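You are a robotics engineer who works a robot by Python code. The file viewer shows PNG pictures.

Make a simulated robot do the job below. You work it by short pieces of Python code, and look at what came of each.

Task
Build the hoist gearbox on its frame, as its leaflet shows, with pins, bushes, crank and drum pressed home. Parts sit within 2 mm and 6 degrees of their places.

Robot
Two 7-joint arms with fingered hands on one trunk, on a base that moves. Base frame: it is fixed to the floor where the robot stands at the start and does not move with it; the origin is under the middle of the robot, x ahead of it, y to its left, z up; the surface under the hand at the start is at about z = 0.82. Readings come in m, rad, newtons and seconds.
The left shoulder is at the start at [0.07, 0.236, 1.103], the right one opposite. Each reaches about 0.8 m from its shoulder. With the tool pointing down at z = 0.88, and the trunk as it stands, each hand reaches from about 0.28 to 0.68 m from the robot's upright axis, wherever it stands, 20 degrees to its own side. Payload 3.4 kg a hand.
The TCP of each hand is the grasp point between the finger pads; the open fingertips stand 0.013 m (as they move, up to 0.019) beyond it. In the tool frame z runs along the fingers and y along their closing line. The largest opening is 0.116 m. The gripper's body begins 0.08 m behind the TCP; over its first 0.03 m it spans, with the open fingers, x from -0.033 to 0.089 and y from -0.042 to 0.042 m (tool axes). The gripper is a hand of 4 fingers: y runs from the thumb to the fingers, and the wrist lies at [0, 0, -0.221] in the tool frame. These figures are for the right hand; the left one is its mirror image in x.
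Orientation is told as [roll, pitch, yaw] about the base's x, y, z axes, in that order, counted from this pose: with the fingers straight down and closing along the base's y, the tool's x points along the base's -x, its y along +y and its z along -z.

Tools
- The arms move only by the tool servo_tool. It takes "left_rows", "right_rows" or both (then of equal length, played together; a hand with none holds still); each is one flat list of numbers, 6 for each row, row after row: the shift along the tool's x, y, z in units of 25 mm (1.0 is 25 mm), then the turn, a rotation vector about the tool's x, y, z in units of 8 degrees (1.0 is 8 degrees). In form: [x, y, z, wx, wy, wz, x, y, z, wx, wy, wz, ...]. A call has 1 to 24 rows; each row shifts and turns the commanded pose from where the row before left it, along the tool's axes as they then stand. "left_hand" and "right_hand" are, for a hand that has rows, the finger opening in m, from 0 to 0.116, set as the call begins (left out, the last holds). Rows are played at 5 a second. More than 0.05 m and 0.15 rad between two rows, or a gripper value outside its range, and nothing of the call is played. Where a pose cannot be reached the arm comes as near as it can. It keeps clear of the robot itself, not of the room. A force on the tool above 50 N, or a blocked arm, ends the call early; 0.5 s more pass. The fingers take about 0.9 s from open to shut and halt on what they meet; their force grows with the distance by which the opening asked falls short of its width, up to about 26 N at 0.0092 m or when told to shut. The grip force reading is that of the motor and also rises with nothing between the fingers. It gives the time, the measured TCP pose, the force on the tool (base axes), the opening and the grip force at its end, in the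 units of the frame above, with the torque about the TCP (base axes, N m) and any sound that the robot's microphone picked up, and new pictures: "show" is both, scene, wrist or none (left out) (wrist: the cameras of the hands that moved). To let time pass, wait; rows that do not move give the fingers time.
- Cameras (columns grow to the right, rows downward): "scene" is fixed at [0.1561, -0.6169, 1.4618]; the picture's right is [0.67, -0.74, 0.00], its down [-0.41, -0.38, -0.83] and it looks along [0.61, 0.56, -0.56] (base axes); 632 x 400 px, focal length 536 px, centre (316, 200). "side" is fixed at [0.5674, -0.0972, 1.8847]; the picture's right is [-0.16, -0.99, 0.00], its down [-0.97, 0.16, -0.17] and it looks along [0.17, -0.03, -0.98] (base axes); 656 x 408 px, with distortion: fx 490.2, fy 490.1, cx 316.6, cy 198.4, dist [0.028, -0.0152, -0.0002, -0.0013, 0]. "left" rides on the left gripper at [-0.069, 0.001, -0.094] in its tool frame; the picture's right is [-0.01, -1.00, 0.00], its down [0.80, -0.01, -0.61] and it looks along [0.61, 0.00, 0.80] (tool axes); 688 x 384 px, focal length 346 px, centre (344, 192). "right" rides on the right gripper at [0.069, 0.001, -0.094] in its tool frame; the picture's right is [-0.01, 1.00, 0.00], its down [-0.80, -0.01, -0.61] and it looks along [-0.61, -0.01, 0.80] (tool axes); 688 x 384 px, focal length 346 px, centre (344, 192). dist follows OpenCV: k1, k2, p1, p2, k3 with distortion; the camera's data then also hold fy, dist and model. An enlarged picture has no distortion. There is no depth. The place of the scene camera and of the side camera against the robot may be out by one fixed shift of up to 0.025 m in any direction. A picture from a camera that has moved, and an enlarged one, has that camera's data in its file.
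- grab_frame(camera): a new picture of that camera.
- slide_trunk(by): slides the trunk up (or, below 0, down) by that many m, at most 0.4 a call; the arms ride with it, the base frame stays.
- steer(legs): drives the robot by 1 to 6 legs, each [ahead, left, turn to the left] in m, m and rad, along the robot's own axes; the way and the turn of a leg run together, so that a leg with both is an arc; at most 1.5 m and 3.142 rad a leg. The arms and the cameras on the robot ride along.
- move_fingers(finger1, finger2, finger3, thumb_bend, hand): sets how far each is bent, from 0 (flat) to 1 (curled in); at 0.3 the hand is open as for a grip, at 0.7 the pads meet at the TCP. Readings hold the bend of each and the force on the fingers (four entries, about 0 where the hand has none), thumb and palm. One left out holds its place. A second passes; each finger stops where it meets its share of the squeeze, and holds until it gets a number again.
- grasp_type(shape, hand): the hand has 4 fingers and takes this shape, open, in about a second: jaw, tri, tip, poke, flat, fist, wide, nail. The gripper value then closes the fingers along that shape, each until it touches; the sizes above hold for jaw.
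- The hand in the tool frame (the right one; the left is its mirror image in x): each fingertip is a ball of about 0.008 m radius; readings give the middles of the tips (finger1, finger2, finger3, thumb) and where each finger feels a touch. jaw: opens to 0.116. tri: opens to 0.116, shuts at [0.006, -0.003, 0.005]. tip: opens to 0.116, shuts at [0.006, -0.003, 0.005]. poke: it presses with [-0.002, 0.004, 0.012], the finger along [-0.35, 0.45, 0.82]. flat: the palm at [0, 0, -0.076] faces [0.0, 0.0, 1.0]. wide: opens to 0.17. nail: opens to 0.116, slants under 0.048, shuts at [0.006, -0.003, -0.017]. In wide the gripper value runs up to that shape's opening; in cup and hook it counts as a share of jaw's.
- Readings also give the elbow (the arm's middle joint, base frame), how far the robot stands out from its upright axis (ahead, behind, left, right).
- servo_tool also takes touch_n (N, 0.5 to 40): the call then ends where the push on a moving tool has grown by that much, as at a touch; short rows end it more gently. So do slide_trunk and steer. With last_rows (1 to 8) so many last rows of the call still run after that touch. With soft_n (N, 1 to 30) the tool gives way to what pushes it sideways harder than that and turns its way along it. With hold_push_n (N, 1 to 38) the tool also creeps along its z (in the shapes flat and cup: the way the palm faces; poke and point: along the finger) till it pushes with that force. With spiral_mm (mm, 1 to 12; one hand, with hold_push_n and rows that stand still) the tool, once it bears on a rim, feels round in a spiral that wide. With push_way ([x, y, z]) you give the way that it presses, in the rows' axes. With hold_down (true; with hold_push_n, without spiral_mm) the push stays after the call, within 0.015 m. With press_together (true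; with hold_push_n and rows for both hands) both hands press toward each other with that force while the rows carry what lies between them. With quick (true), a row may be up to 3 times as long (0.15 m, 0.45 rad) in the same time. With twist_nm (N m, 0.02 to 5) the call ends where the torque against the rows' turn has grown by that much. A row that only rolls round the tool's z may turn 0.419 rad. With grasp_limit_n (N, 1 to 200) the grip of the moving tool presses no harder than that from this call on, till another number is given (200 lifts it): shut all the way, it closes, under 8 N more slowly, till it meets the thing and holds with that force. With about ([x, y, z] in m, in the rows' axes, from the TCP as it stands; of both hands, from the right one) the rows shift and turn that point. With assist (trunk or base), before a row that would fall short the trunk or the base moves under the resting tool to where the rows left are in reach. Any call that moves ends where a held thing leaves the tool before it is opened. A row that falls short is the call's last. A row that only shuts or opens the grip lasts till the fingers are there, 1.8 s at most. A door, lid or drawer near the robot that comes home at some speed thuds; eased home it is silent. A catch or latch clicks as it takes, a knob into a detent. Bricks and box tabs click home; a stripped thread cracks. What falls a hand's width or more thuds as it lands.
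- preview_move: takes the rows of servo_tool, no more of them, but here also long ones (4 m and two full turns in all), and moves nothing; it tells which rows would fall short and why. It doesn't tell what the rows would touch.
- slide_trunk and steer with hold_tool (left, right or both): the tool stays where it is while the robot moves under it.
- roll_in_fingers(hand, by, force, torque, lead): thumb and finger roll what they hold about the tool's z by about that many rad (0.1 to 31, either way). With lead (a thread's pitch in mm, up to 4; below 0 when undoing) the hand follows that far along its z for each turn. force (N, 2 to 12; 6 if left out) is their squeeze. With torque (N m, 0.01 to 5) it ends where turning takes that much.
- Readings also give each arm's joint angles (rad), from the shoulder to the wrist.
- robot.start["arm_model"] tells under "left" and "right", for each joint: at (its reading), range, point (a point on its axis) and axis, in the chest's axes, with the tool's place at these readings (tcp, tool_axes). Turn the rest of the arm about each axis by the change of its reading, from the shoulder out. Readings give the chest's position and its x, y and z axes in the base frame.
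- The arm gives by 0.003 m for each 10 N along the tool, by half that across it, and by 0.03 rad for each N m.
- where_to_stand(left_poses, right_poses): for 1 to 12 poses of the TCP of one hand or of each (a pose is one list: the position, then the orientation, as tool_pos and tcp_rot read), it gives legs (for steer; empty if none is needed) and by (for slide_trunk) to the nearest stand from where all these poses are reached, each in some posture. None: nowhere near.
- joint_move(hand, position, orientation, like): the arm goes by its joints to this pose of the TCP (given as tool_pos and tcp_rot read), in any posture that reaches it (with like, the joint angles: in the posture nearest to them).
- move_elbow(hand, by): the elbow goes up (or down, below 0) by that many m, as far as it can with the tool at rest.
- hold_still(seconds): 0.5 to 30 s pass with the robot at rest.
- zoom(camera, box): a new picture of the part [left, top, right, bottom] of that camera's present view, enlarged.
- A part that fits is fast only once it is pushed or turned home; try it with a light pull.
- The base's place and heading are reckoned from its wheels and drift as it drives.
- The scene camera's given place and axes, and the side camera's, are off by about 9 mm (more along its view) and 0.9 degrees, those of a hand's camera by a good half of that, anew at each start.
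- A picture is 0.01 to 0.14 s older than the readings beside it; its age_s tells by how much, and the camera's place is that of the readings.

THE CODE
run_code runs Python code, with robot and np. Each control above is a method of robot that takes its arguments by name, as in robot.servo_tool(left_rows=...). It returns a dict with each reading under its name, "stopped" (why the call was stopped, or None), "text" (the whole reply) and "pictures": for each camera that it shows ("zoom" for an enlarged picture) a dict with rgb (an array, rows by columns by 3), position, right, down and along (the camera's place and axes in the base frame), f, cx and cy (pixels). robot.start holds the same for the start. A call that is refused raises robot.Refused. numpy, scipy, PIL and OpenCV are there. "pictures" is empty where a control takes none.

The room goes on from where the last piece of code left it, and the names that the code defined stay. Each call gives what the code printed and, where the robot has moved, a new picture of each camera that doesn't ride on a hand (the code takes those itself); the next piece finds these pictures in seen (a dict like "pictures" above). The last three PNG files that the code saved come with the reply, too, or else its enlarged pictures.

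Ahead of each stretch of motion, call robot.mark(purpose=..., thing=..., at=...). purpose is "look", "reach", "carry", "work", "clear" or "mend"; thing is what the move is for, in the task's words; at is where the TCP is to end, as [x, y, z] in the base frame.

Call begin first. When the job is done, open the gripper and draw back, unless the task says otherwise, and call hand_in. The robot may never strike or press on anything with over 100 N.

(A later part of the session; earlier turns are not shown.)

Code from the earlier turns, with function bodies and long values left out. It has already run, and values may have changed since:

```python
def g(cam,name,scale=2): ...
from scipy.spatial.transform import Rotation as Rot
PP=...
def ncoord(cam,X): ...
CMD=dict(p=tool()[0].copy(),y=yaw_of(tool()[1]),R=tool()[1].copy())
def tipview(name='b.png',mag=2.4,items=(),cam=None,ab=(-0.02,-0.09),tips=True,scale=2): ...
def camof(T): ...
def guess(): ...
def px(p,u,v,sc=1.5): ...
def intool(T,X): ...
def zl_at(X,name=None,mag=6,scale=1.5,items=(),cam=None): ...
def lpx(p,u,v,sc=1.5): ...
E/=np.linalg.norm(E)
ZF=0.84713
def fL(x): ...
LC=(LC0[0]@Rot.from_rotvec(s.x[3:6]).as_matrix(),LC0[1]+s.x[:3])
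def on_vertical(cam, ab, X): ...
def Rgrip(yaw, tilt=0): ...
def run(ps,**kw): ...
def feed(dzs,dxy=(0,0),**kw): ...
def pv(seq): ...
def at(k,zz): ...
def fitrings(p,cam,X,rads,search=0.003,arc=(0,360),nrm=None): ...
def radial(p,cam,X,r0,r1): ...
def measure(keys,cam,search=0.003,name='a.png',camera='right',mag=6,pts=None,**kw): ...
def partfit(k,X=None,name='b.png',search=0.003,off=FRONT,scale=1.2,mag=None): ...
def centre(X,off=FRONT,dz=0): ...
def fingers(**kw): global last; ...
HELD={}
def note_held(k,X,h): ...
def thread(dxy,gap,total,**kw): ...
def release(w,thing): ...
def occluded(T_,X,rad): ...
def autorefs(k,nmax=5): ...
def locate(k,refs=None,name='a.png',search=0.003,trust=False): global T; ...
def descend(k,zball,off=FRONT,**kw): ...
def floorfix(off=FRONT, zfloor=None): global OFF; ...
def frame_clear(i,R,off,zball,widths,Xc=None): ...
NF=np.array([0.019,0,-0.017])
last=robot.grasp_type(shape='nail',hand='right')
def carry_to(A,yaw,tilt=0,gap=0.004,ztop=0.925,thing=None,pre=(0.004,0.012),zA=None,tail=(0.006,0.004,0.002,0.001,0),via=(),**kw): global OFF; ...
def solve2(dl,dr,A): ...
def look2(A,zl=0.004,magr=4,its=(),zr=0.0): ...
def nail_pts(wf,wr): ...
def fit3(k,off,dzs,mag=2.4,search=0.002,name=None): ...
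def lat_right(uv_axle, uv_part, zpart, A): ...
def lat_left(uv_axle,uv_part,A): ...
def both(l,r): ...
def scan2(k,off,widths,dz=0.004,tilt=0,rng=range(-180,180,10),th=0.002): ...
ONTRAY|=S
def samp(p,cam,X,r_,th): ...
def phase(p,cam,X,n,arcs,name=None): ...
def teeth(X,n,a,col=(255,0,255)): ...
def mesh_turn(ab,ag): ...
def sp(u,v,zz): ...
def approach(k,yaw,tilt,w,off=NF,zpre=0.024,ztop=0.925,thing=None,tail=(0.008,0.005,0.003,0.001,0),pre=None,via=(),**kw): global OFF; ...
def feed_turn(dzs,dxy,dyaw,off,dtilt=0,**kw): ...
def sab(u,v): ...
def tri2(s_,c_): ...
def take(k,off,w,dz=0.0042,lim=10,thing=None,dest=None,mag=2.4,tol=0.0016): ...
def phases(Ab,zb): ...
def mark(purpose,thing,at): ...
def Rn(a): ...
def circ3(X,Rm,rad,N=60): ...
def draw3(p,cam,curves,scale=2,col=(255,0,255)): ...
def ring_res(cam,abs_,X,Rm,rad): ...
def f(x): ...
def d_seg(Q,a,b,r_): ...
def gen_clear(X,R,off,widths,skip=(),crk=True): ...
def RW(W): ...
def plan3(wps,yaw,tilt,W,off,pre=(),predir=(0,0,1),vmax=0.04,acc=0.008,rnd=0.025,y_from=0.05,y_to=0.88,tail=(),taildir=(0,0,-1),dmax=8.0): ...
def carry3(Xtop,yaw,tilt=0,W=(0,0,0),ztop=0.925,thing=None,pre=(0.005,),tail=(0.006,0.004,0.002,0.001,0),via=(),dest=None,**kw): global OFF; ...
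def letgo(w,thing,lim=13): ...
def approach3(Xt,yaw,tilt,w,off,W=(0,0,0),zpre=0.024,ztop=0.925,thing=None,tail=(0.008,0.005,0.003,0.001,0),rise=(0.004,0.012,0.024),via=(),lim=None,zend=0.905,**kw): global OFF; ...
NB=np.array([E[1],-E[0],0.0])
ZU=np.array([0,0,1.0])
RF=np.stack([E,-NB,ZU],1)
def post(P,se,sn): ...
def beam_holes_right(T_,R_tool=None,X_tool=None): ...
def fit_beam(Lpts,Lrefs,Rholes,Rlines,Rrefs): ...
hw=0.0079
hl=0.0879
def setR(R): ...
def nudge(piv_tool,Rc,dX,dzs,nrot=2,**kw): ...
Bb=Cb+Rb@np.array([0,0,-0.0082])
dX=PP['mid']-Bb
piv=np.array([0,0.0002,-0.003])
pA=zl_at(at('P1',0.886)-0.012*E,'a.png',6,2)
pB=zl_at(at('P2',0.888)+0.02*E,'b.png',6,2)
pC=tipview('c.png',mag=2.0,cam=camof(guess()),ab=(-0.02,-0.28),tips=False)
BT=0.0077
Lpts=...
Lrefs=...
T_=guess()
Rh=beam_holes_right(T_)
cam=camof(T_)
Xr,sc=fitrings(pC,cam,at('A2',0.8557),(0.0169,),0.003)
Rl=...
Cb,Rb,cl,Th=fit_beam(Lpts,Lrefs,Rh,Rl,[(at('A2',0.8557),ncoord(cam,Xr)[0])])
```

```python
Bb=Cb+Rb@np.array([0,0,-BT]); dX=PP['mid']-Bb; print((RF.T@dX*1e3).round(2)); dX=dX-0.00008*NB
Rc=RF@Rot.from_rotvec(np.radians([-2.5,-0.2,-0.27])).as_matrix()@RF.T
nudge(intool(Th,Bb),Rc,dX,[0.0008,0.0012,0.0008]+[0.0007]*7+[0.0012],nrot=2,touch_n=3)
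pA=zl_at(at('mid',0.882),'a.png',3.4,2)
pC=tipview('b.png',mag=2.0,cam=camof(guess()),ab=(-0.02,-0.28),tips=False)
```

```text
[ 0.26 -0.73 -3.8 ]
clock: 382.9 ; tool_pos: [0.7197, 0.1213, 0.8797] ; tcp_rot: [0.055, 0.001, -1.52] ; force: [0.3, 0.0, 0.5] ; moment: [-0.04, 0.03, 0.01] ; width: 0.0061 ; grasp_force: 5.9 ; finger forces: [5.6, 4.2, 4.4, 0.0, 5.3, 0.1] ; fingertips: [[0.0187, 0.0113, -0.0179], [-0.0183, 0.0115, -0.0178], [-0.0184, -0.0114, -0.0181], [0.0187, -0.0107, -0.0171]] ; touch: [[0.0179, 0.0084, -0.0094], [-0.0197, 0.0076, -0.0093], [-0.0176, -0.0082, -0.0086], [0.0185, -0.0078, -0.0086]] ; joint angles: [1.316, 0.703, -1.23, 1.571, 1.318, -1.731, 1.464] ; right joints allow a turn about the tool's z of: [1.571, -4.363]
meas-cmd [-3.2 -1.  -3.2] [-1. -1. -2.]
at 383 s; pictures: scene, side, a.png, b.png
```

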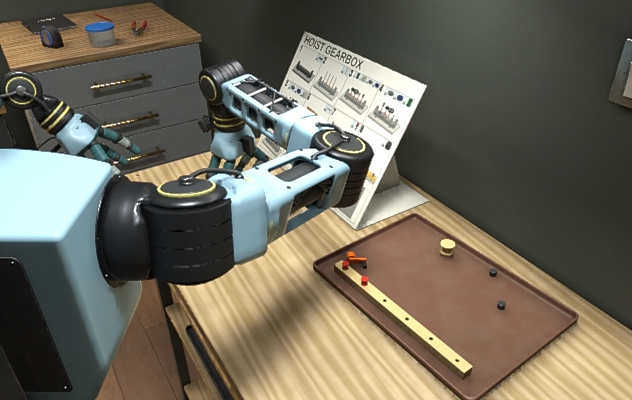

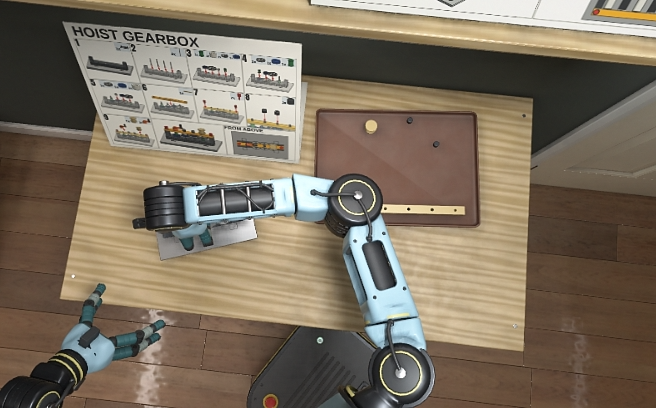

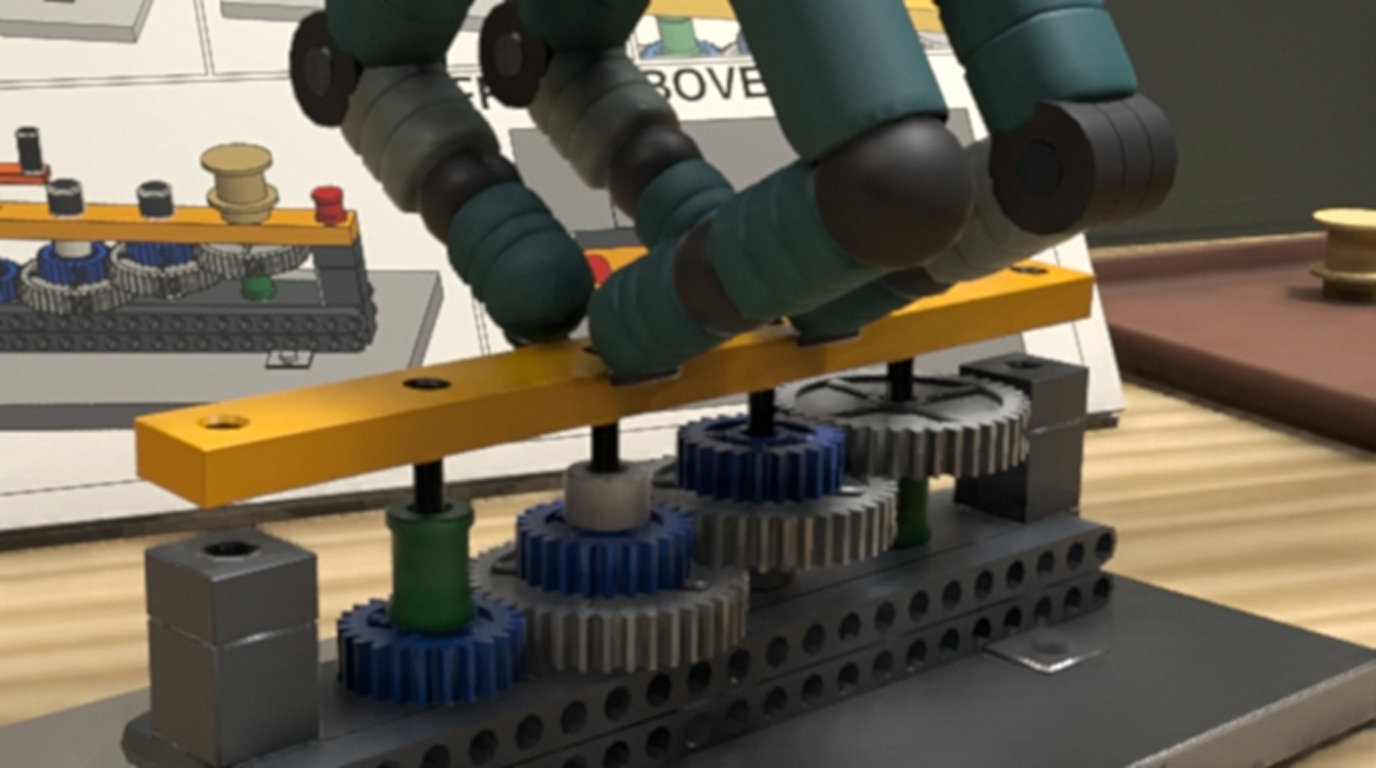

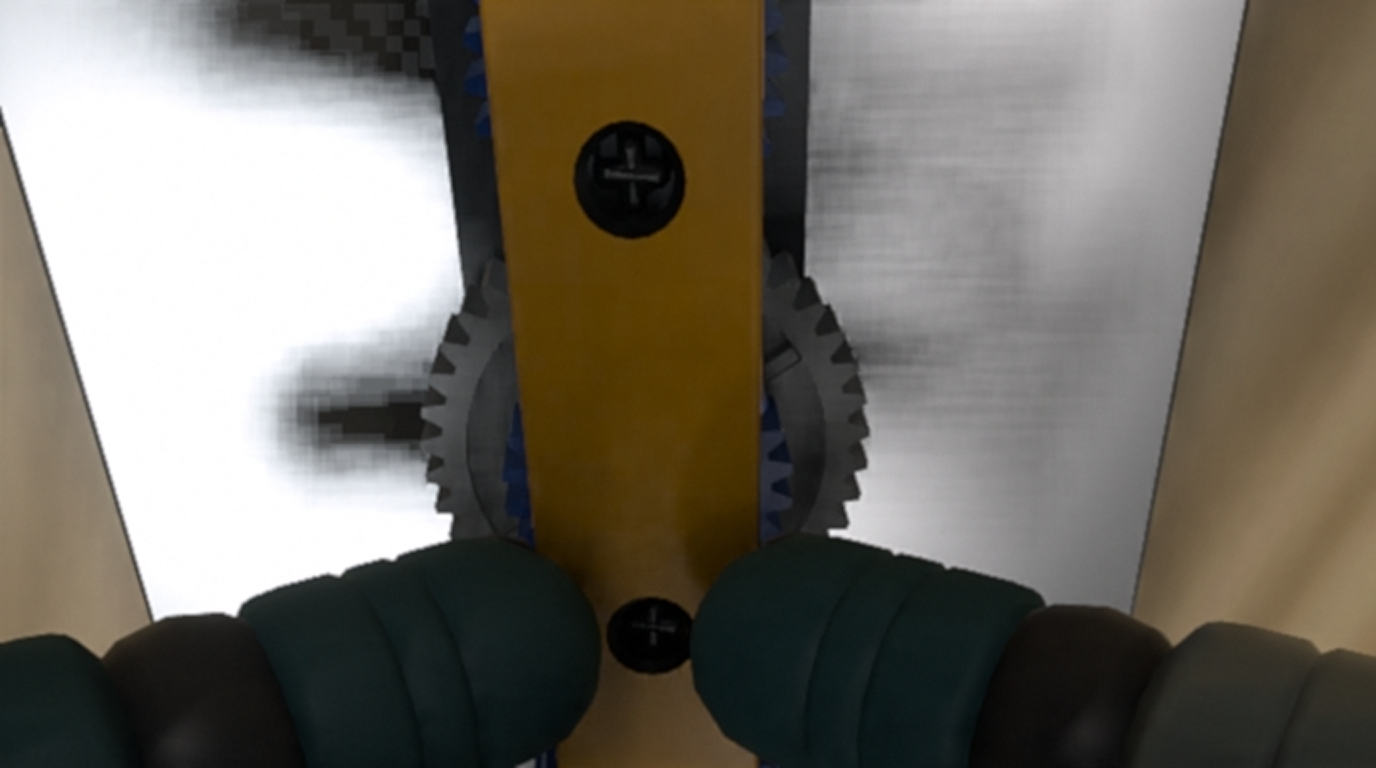

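```python
Rc=RF@Rot.from_rotvec(np.radians([2.2,0,0])).as_matrix()@RF.T
nudge(np.array([0,0,-0.007]),Rc,(0,0),[0.0015,0.002,0.002,0.002,0.0014,0.0009,0.0004],nrot=3,touch_n=3)
pA=zl_at(at('mid',0.875),'a.png',3.4,2)
```

```text
clock: 384.6 ; tool_pos: [0.7199, 0.1205, 0.8718] ; tcp_rot: [0.014, 0.006, -1.522] ; force: [0.3, 0.3, 2.2] ; moment: [-0.08, 0.01, 0.0] ; width: 0.0062 ; grasp_force: 6.2 ; finger forces: [5.4, 5.5, 6.1, 0.0, 5.1, 0.1] ; fingertips: [[0.0187, 0.0113, -0.0179], [-0.0183, 0.0115, -0.0178], [-0.0184, -0.0114, -0.0181], [0.0187, -0.0107, -0.0171]] ; touch: [[0.0183, 0.0082, -0.0087], [-0.0193, 0.0079, -0.0088], [-0.0192, -0.0082, -0.0088], [0.0207, -0.0081, -0.0089]] ; joint angles: [1.295, 0.702, -1.223, 1.541, 1.339, -1.719, 1.44] ; right joints allow a turn about the tool's z of: [1.571, -4.363]
meas-cmd [-2.7 -1.8 -0.9] [ 3.  1. -4.]
at 385 s; pictures: scene, side, a.png
```

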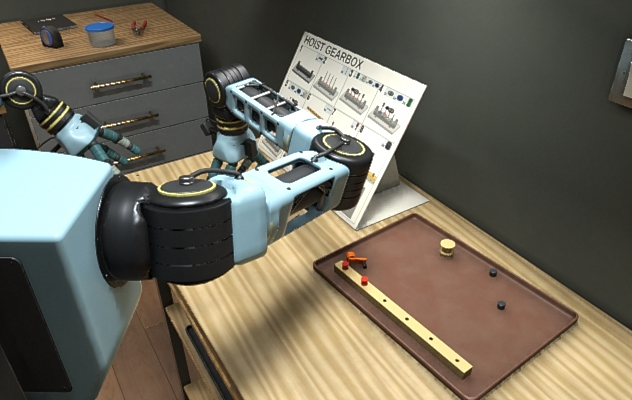

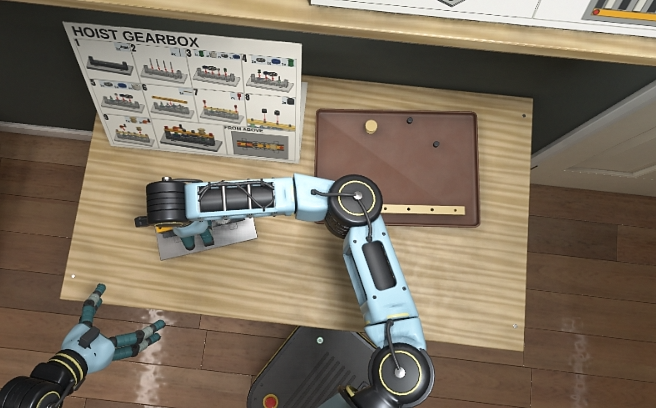

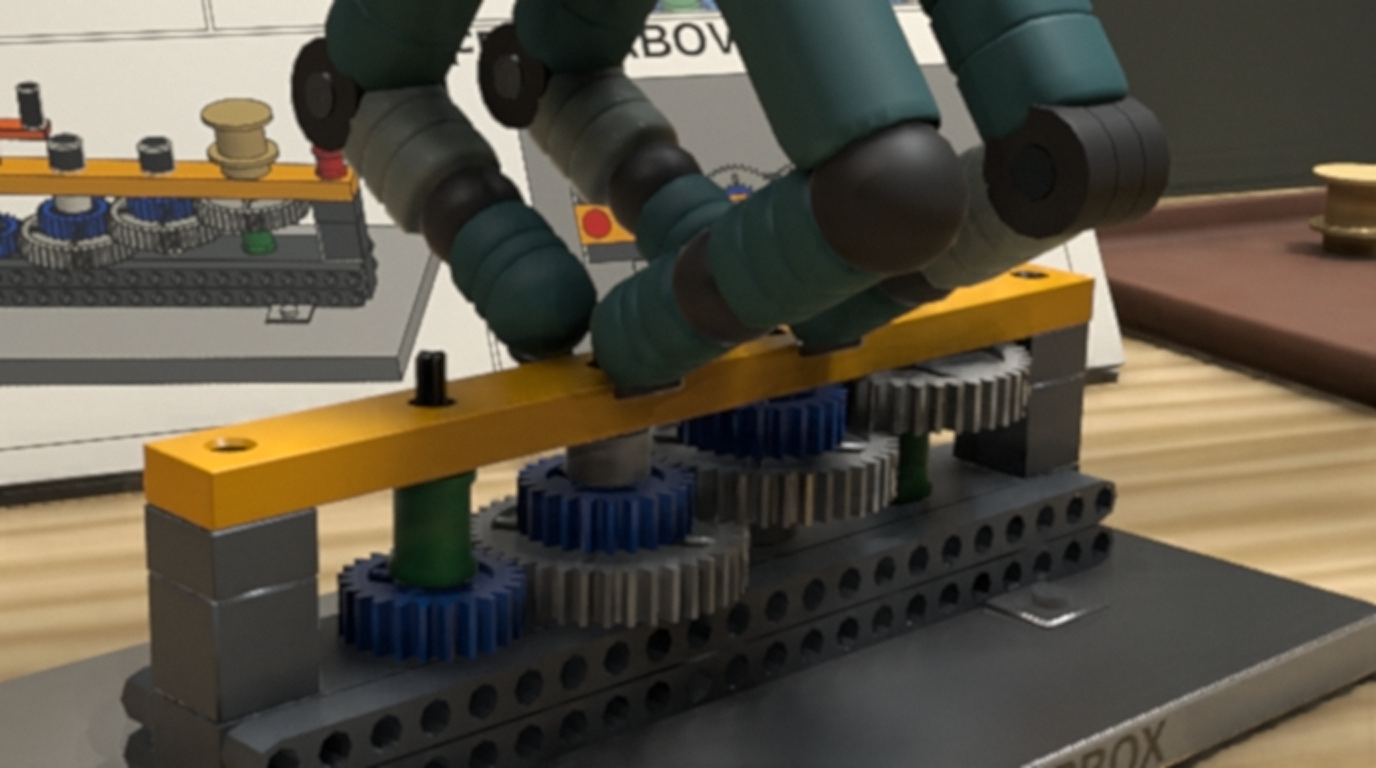

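```python
ZB=0.8721+BT
if letgo(0.018,'yellow beam',lim=8):
    OFFT=np.array([-0.0022,-0.0014,-0.0032])
    approach3(PP['pin1'],38,0,0.0105,NF,thing='red pin',zpre=0.022)
zl_at(at('mid',0.875),'c.png',3.4,2)
X2=partfit('pin1',off=NF,scale=1.2,mag=3.5,name='a.png')
tipview('b.png',mag=1,cam=camof(guess()),ab=(0,0),tips=False,items=[(PP[k],r_,(255,0,255)) for k,r_ in (('pin1',.006),('pin2',.006),('drum',.013))]);
```

```text
meas-cmd [-1.7 -1.8 -3.8] [ 3.  1. -4.]
released True [0.0, 0.0, 0.0, 0.0, 0.0, 0.1] 0.018
31 rows
meas-cmd [-2.  -1.2 -3.4] [ 4.  2. -4.]
meas-cmd [-3.  -1.9 -2.9] [ 1. -1. -6.]
OFF [-2.44 -1.43 -2.99] [1.166, 1.737, -1.297, 2.164, 1.55, -1.428, -1.082]
part top rel. pinch (to cam, y, down) [-0.42  0.06 22.19] sc 5.9
at 393 s; pictures: scene, side, c.png, a.png, b.png
```

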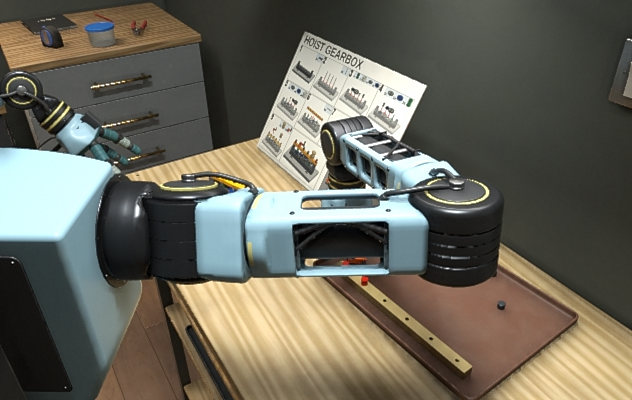

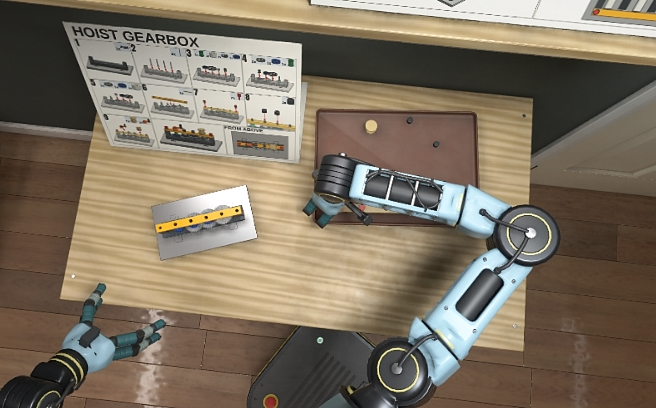

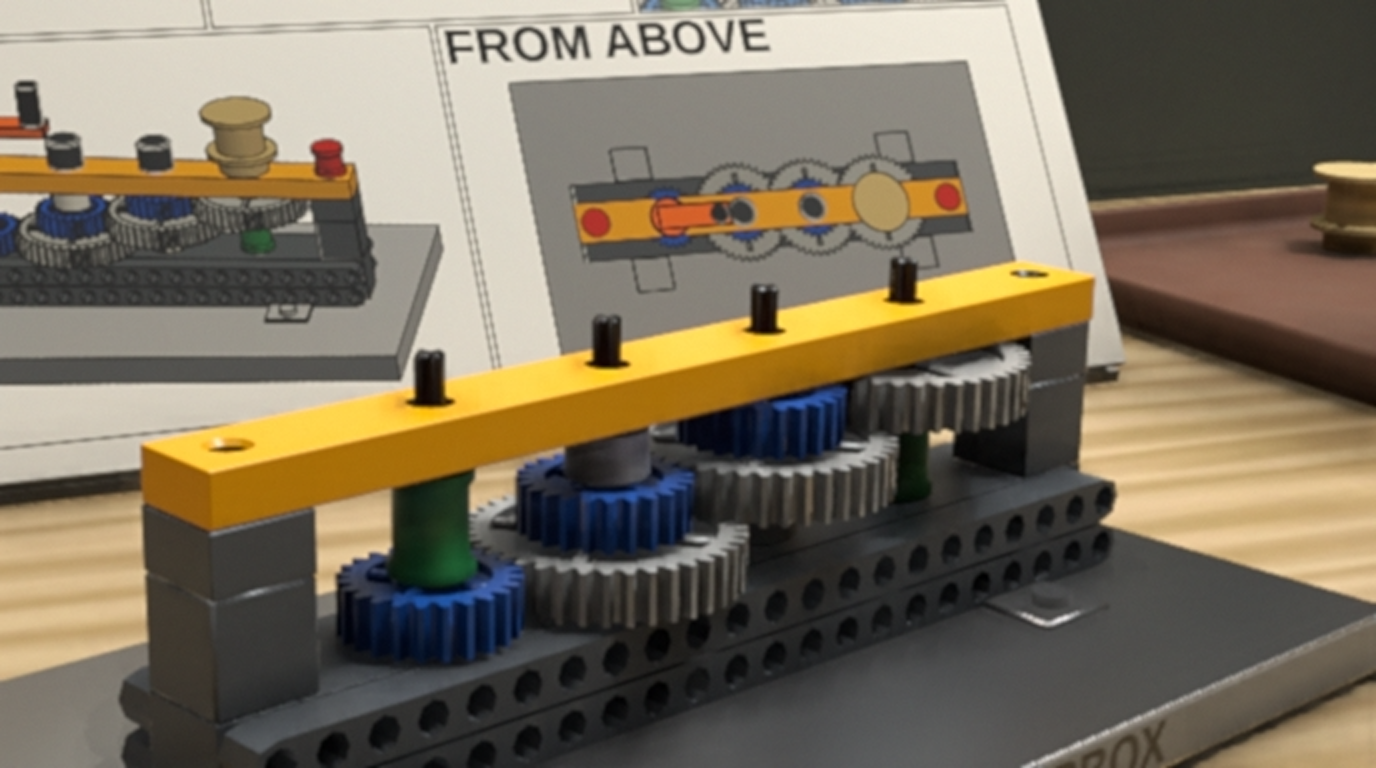

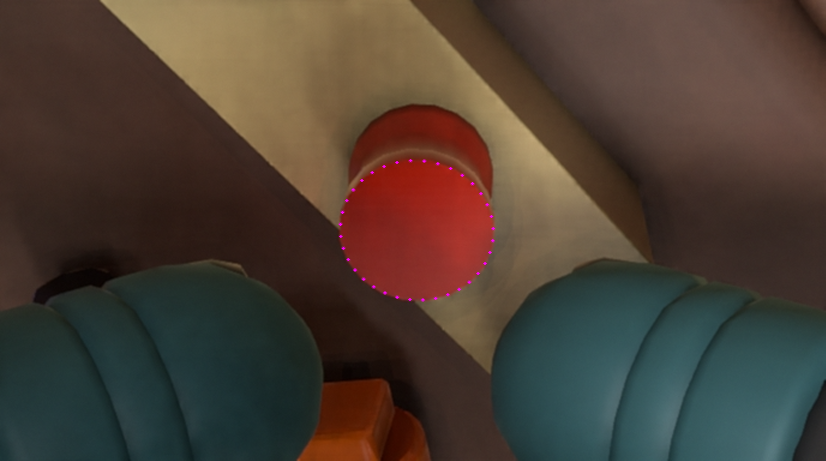

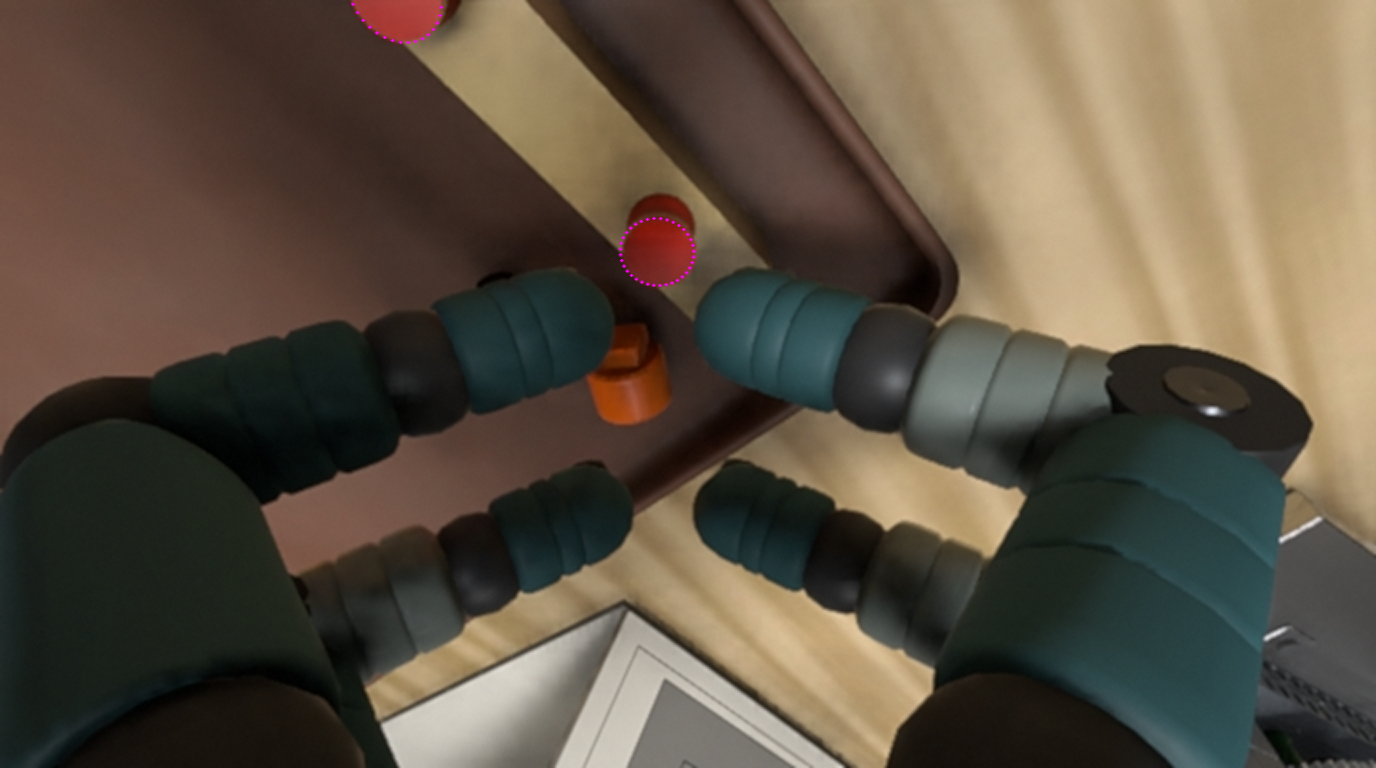

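```python
def take(k,off,w,dz=0.0042,lim=10,thing=None,dest=None,mag=2.4,tol=0.0016,lift=(0.002,0.004,0.006,0.004),gain=0.8):
    descend(k,PP[k][2]+dz,off,quiet=True)
    if last['stopped']: return False
    X2=partfit(k,off=off,mag=mag,scale=1.2,name='a.png'); T_=guess(); v=(X2-(T_[0]+T_[1]@off))[:2]
    if np.linalg.norm(v)>tol: print('off centre'); return False
    feed([0,0,0,0],dxy=gain*v,hand=w,grasp_limit_n=lim)
    mark('carry',thing or k,dest)
    feed([-x for x in lift]); return True
PP['pin1']=X2
if take('pin1',NF,0.0,dz=0.0046,lim=8,thing='red pin',dest=[0.733,0.213,0.88],mag=3.5,lift=(0.002,0.004,0.006,0.006,0.004)):
    T_=guess(); tipview('b.png',mag=3.0,cam=camof(T_),ab=ncoord(camof(T_),T_[0]+T_[1]@(NF+[0,0,0.018]))[0],tips=False,items=[(T_[0]+T_[1]@(NF+[0,0,dz]),r_,(255,0,255)) for dz,r_ in ((0.0058,0.006),(0.0168,0.006),(0.031,0.0024))]);
```

```text
move [  0.29   0.31 -17.59]
meas-cmd [-3.  -1.9 -2.9] [ 2. -2. -6.]
part top rel. pinch (to cam, y, down) [0.39 0.06 4.6 ] sc 5.9
clock: 396.5 ; tool_pos: [0.7164, -0.1593, 0.8385] ; tcp_rot: [0.0, 0.0, 0.657] ; force: [-0.7, 0.5, 4.6] ; mean force: [0.79, -0.02, 3.1] ; moment: [-0.07, 0.08, 0.0] ; width: 0.0016 ; grasp_force: 8.1 ; finger forces: [6.6, 0.0, 0.0, 0.0, 7.2, 0.0] ; fingertips: [[0.0189, 0.0103, -0.0185], [-0.0187, 0.0067, -0.0195], [-0.0184, -0.0056, -0.0188], [0.0191, -0.0087, -0.0181]] ; touch: [[0.0191, 0.0057, -0.0113], -, -, [0.0192, -0.0057, -0.0114]] ; joint angles: [1.136, 1.723, -1.321, 2.152, 1.522, -1.382, -1.079] ; right joints allow a turn about the tool's z of: [4.014, -1.92]
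meas-cmd [-1.4 -2.3 -2.3] [ 0.  0. -6.]
clock: 398.0 ; tool_pos: [0.7155, -0.1595, 0.859] ; tcp_rot: [0.001, 0.0, 0.657] ; force: [-0.2, -0.3, 0.8] ; moment: [0.01, -0.02, -0.02] ; width: 0.0009 ; grasp_force: 8.2 ; finger forces: [6.4, 0.1, 0.0, 0.0, 5.9, 0.0] ; fingertips: [[0.0192, 0.0087, -0.0169], [-0.0187, 0.0067, -0.0195], [-0.0184, -0.0056, -0.0188], [0.0191, -0.0087, -0.0181]] ; touch: [[0.0186, 0.0068, -0.0106], -, -, [0.0198, -0.0051, -0.01]] ; joint angles: [1.161, 1.738, -1.278, 2.164, 1.562, -1.442, -1.084] ; right joints allow a turn about the tool's z of: [4.014, -1.92]
meas-cmd [-2.3 -2.5 -3.8] [ 1.  1. -6.]
at 398 s; pictures: scene, side, a.png, b.png
```

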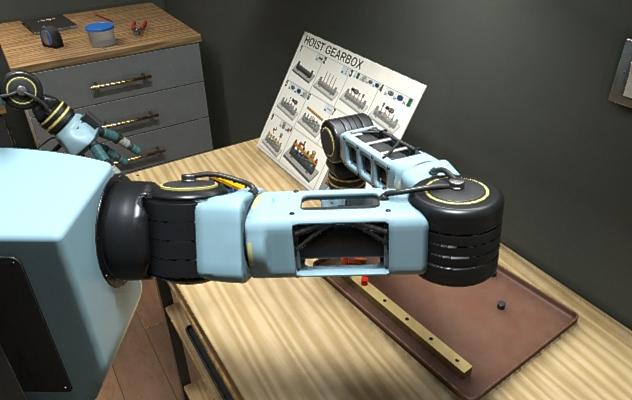

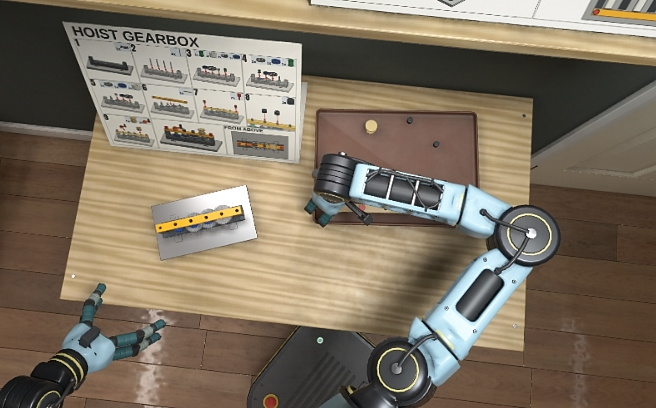

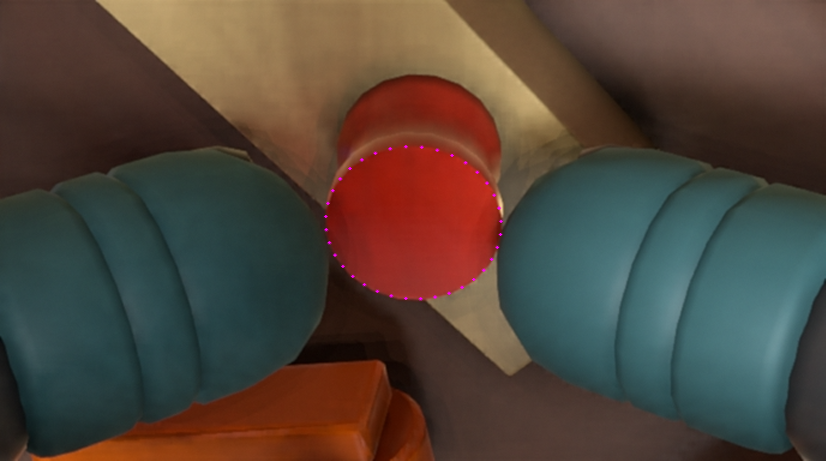

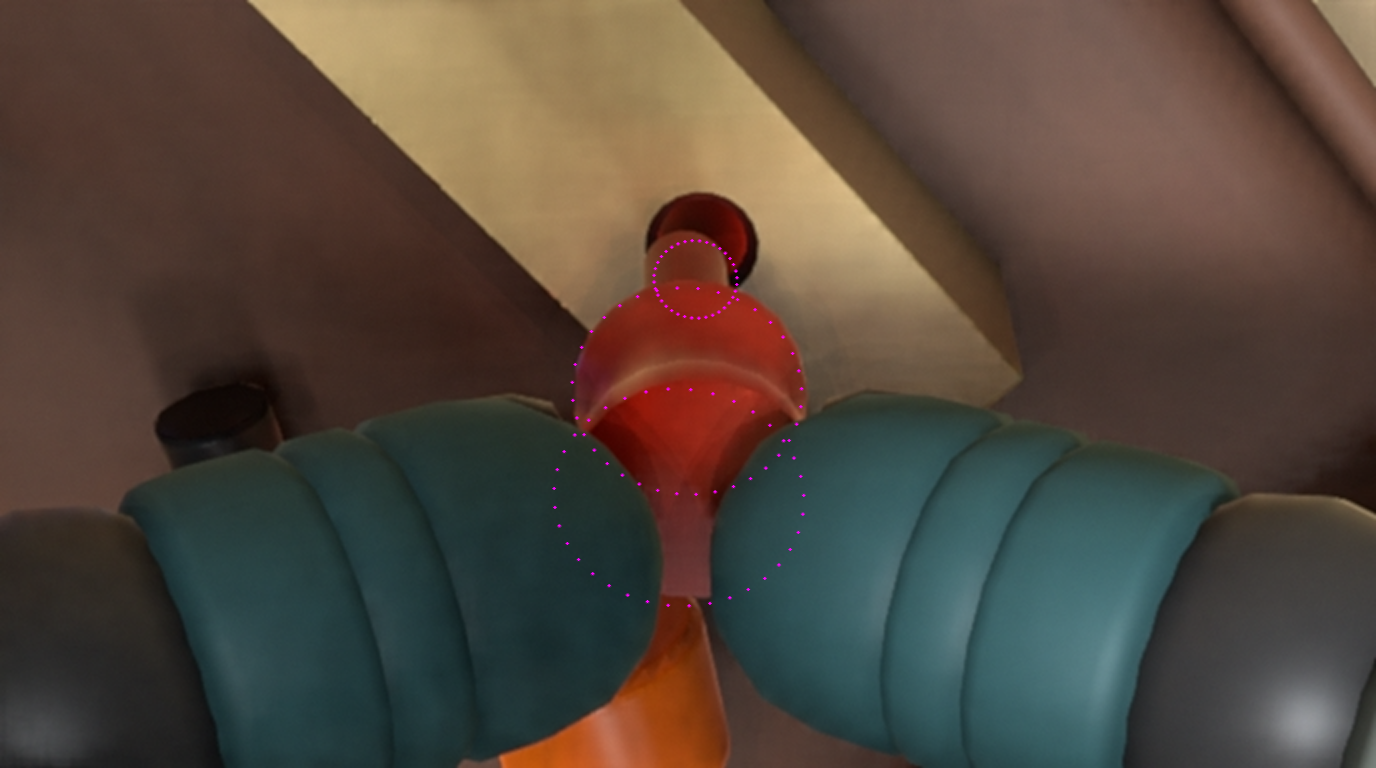

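```python
g('right','a.png',2); g('scene','b.png',2); zl_at(PP['P1']*[1,1,0]+[0,0,0.882],'c.png',4,2)
print(PP['P1'],PP['P2'],PP['A1'],LC[1]); print(last['text'])
```

```text
[0.71809197 0.20103458 0.87170227] [0.72615352 0.04126367 0.87171544] [0.71970153 0.16908505 0.887     ] [0.46639465 0.3436444  0.96357187]
clock: 398.0
left_tool_pos: [0.5562, 0.2654, 0.9304]
left_tcp_rot: [-0.001, 0.657, 2.443]
left_force: [-0.6, 0.0, -0.4]
left_moment: [0.03, -0.04, 0.0]
left_width: 0.1162
left_grasp_force: 0.1
left_shape: jaw
left_bend: [0.3, 0.3, 0.3, 0.3]
left_finger forces: [0.0, 0.0, 0.1, 0.0, 0.1, 0.0]
left_fingertips: [[-0.0197, 0.0655, 0.0053], [0.0182, 0.066, 0.0051], [0.0189, -0.0663, 0.0052], [-0.0184, -0.0662, 0.0047]]
left_joint angles: [1.667, 0.724, -1.686, 1.765, -1.229, 0.901, 1.094]
left_elbow: [0.154, 0.4198, 1.1245]
right_tool_pos: [0.7155, -0.1595, 0.859]
right_tcp_rot: [0.001, 0.0, 0.657]
right_force: [-0.2, -0.3, 0.8]
right_moment: [0.01, -0.02, -0.02]
right_width: 0.0009
right_grasp_force: 8.2
right_shape: nail
right_bend: [0.74, 0.77, 0.77, 0.52]
right_finger forces: [6.4, 0.1, 0.0, 0.0, 5.9, 0.0]
right_fingertips: [[0.0192, 0.0087, -0.0169], [-0.0187, 0.0067, -0.0195], [-0.0184, -0.0056, -0.0188], [0.0191, -0.0087, -0.0181]]
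right_touch: [[0.0186, 0.0068, -0.0106], -, -, [0.0198, -0.0051, -0.01]]
right_joint angles: [1.161, 1.738, -1.278, 2.164, 1.562, -1.442, -1.084]
right_elbow: [0.5608, -0.4242, 1.12]
right joints allow a turn about the tool's z of: [4.014, -1.92]
trunk travel left (down, up): [-0.613, 0.327]
robot x, y, heading: [0.1886, -0.0688, 0.708]
stands out: [0.577, 0.263, 0.461, 0.574]
chest position: [0.1902, -0.0707, 1.1063]
chest axes: [[0.7608, 0.649, -0.0022], [-0.649, 0.7608, 0.0009], [0.0022, 0.0007, 1.0]]
at 398 s; pictures: a.png, b.png, c.png
```

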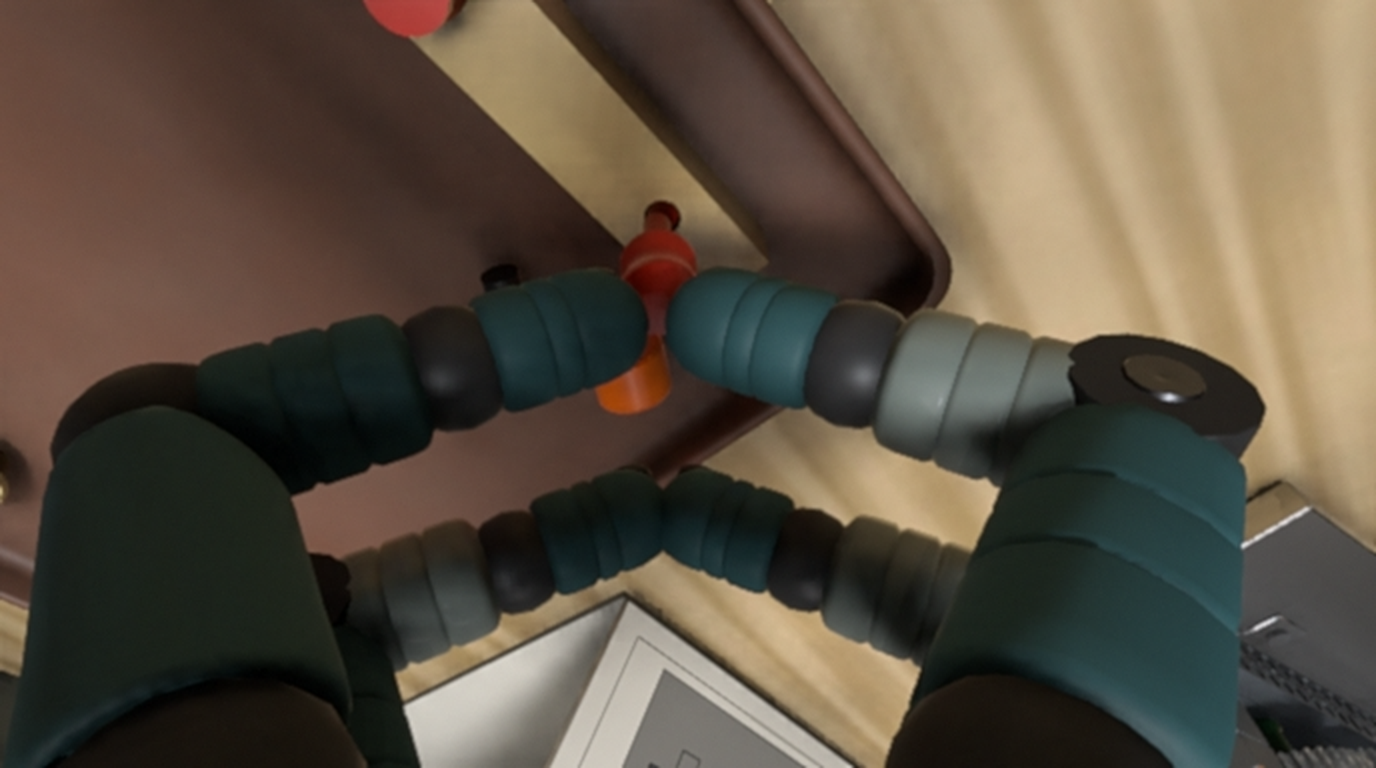

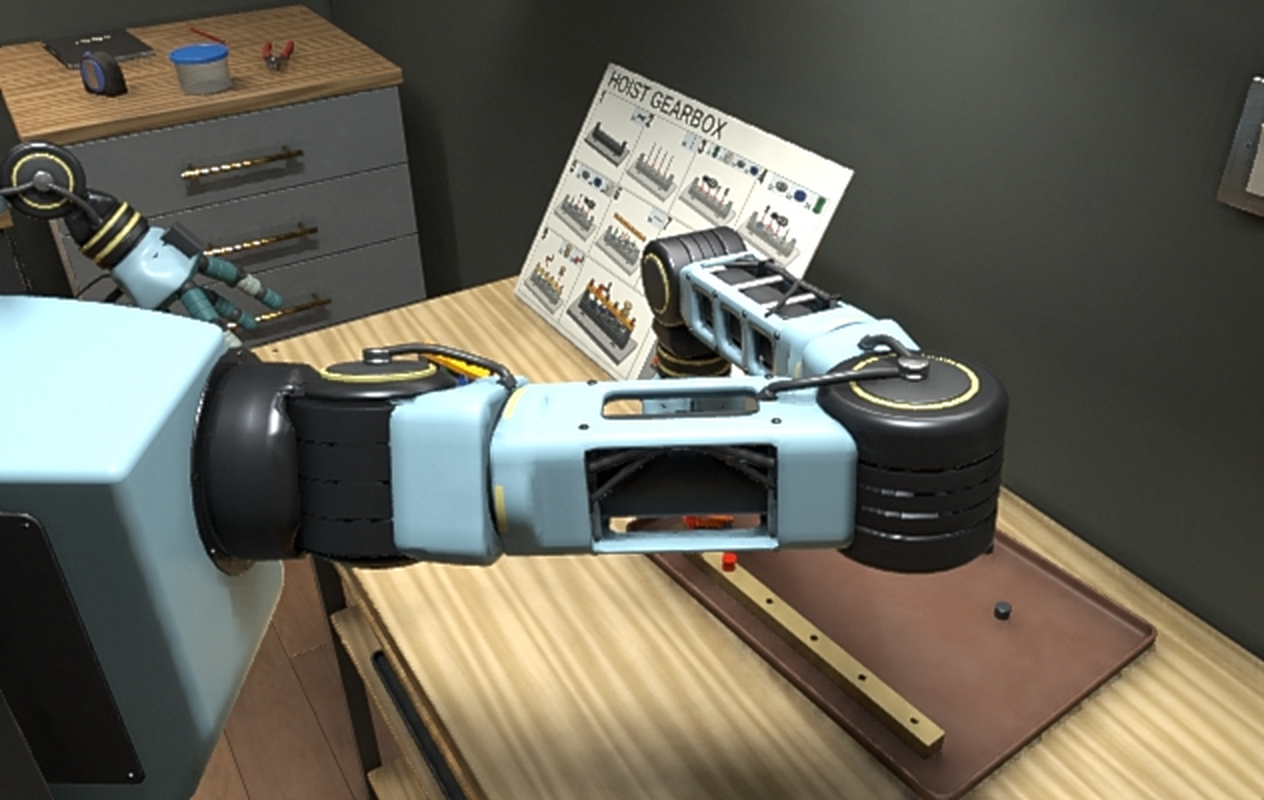

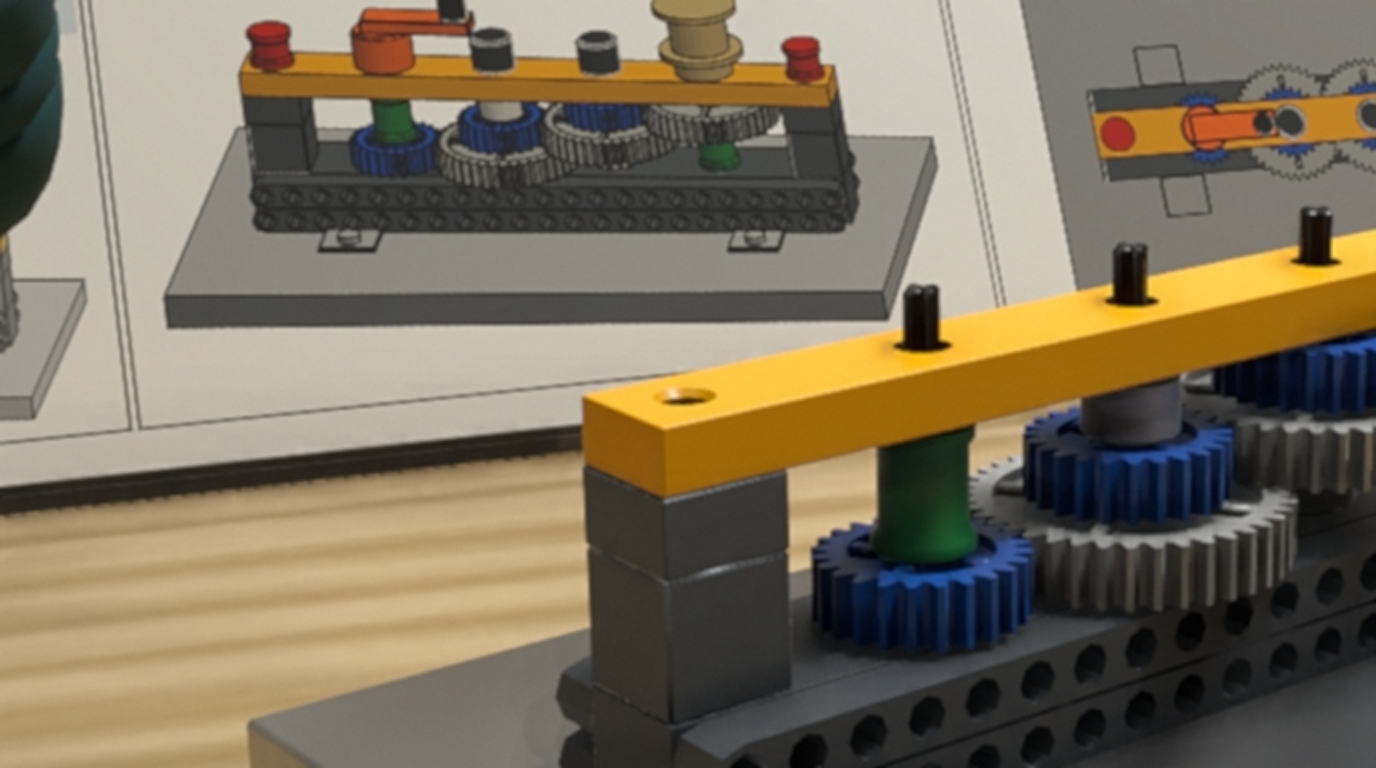

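```python
HELD={'k':'pin','top':np.array([0.0195,0.0003,-0.0112]),'h':0.0257,'bot':np.array([0.019,-0.0004,0.0145])}
ONTRAY.discard('pin1')
OFFF=np.array([0.0012,-0.0008,-0.0034])
PP['H1']=at('P1',ZB); PP['H2']=at('P2',ZB)
carry3(at('P1',ZB+0.0257+0.005),38,ztop=0.94,thing='red pin',dest=at('P1',0.880)-Rgrip(38)@np.array([0.0195,0,0]))
T_=guess()
look2('H1',zl=0.012,magr=4,its=[(PP['H1'],0.003,(255,0,255)),(T_[0]+T_[1]@HELD['bot'],0,(0,255,0)),(T_[0]+T_[1]@HELD['top'],0,(0,255,0))])
```

```text
21 rows
clock: 402.5 ; tool_pos: [0.7297, 0.2136, 0.8992] ; tcp_rot: [-0.003, 0.001, 0.656] ; force: [0.2, 0.1, 0.3] ; moment: [0.01, -0.02, 0.0] ; width: 0.0005 ; grasp_force: 7.5 ; finger forces: [6.4, 0.1, 0.1, 0.0, 6.3, 0.0] ; fingertips: [[0.0192, 0.0087, -0.0169], [-0.0187, 0.0067, -0.0195], [-0.0184, -0.0056, -0.0188], [0.0187, -0.0083, -0.0179]] ; touch: [[0.0183, 0.006, -0.009], -, -, [0.0189, -0.0057, -0.0087]] ; joint angles: [1.447, 0.323, -1.257, 1.014, 1.319, -1.738, -0.869] ; right joints allow a turn about the tool's z of: [4.014, -2.094]
meas-cmd [-2.7 -0.  -3.5] [-3. -1. -7.]
OFF [-1.16  0.06 -3.47]
at 402 s; pictures: scene, side, a.png, b.png
```

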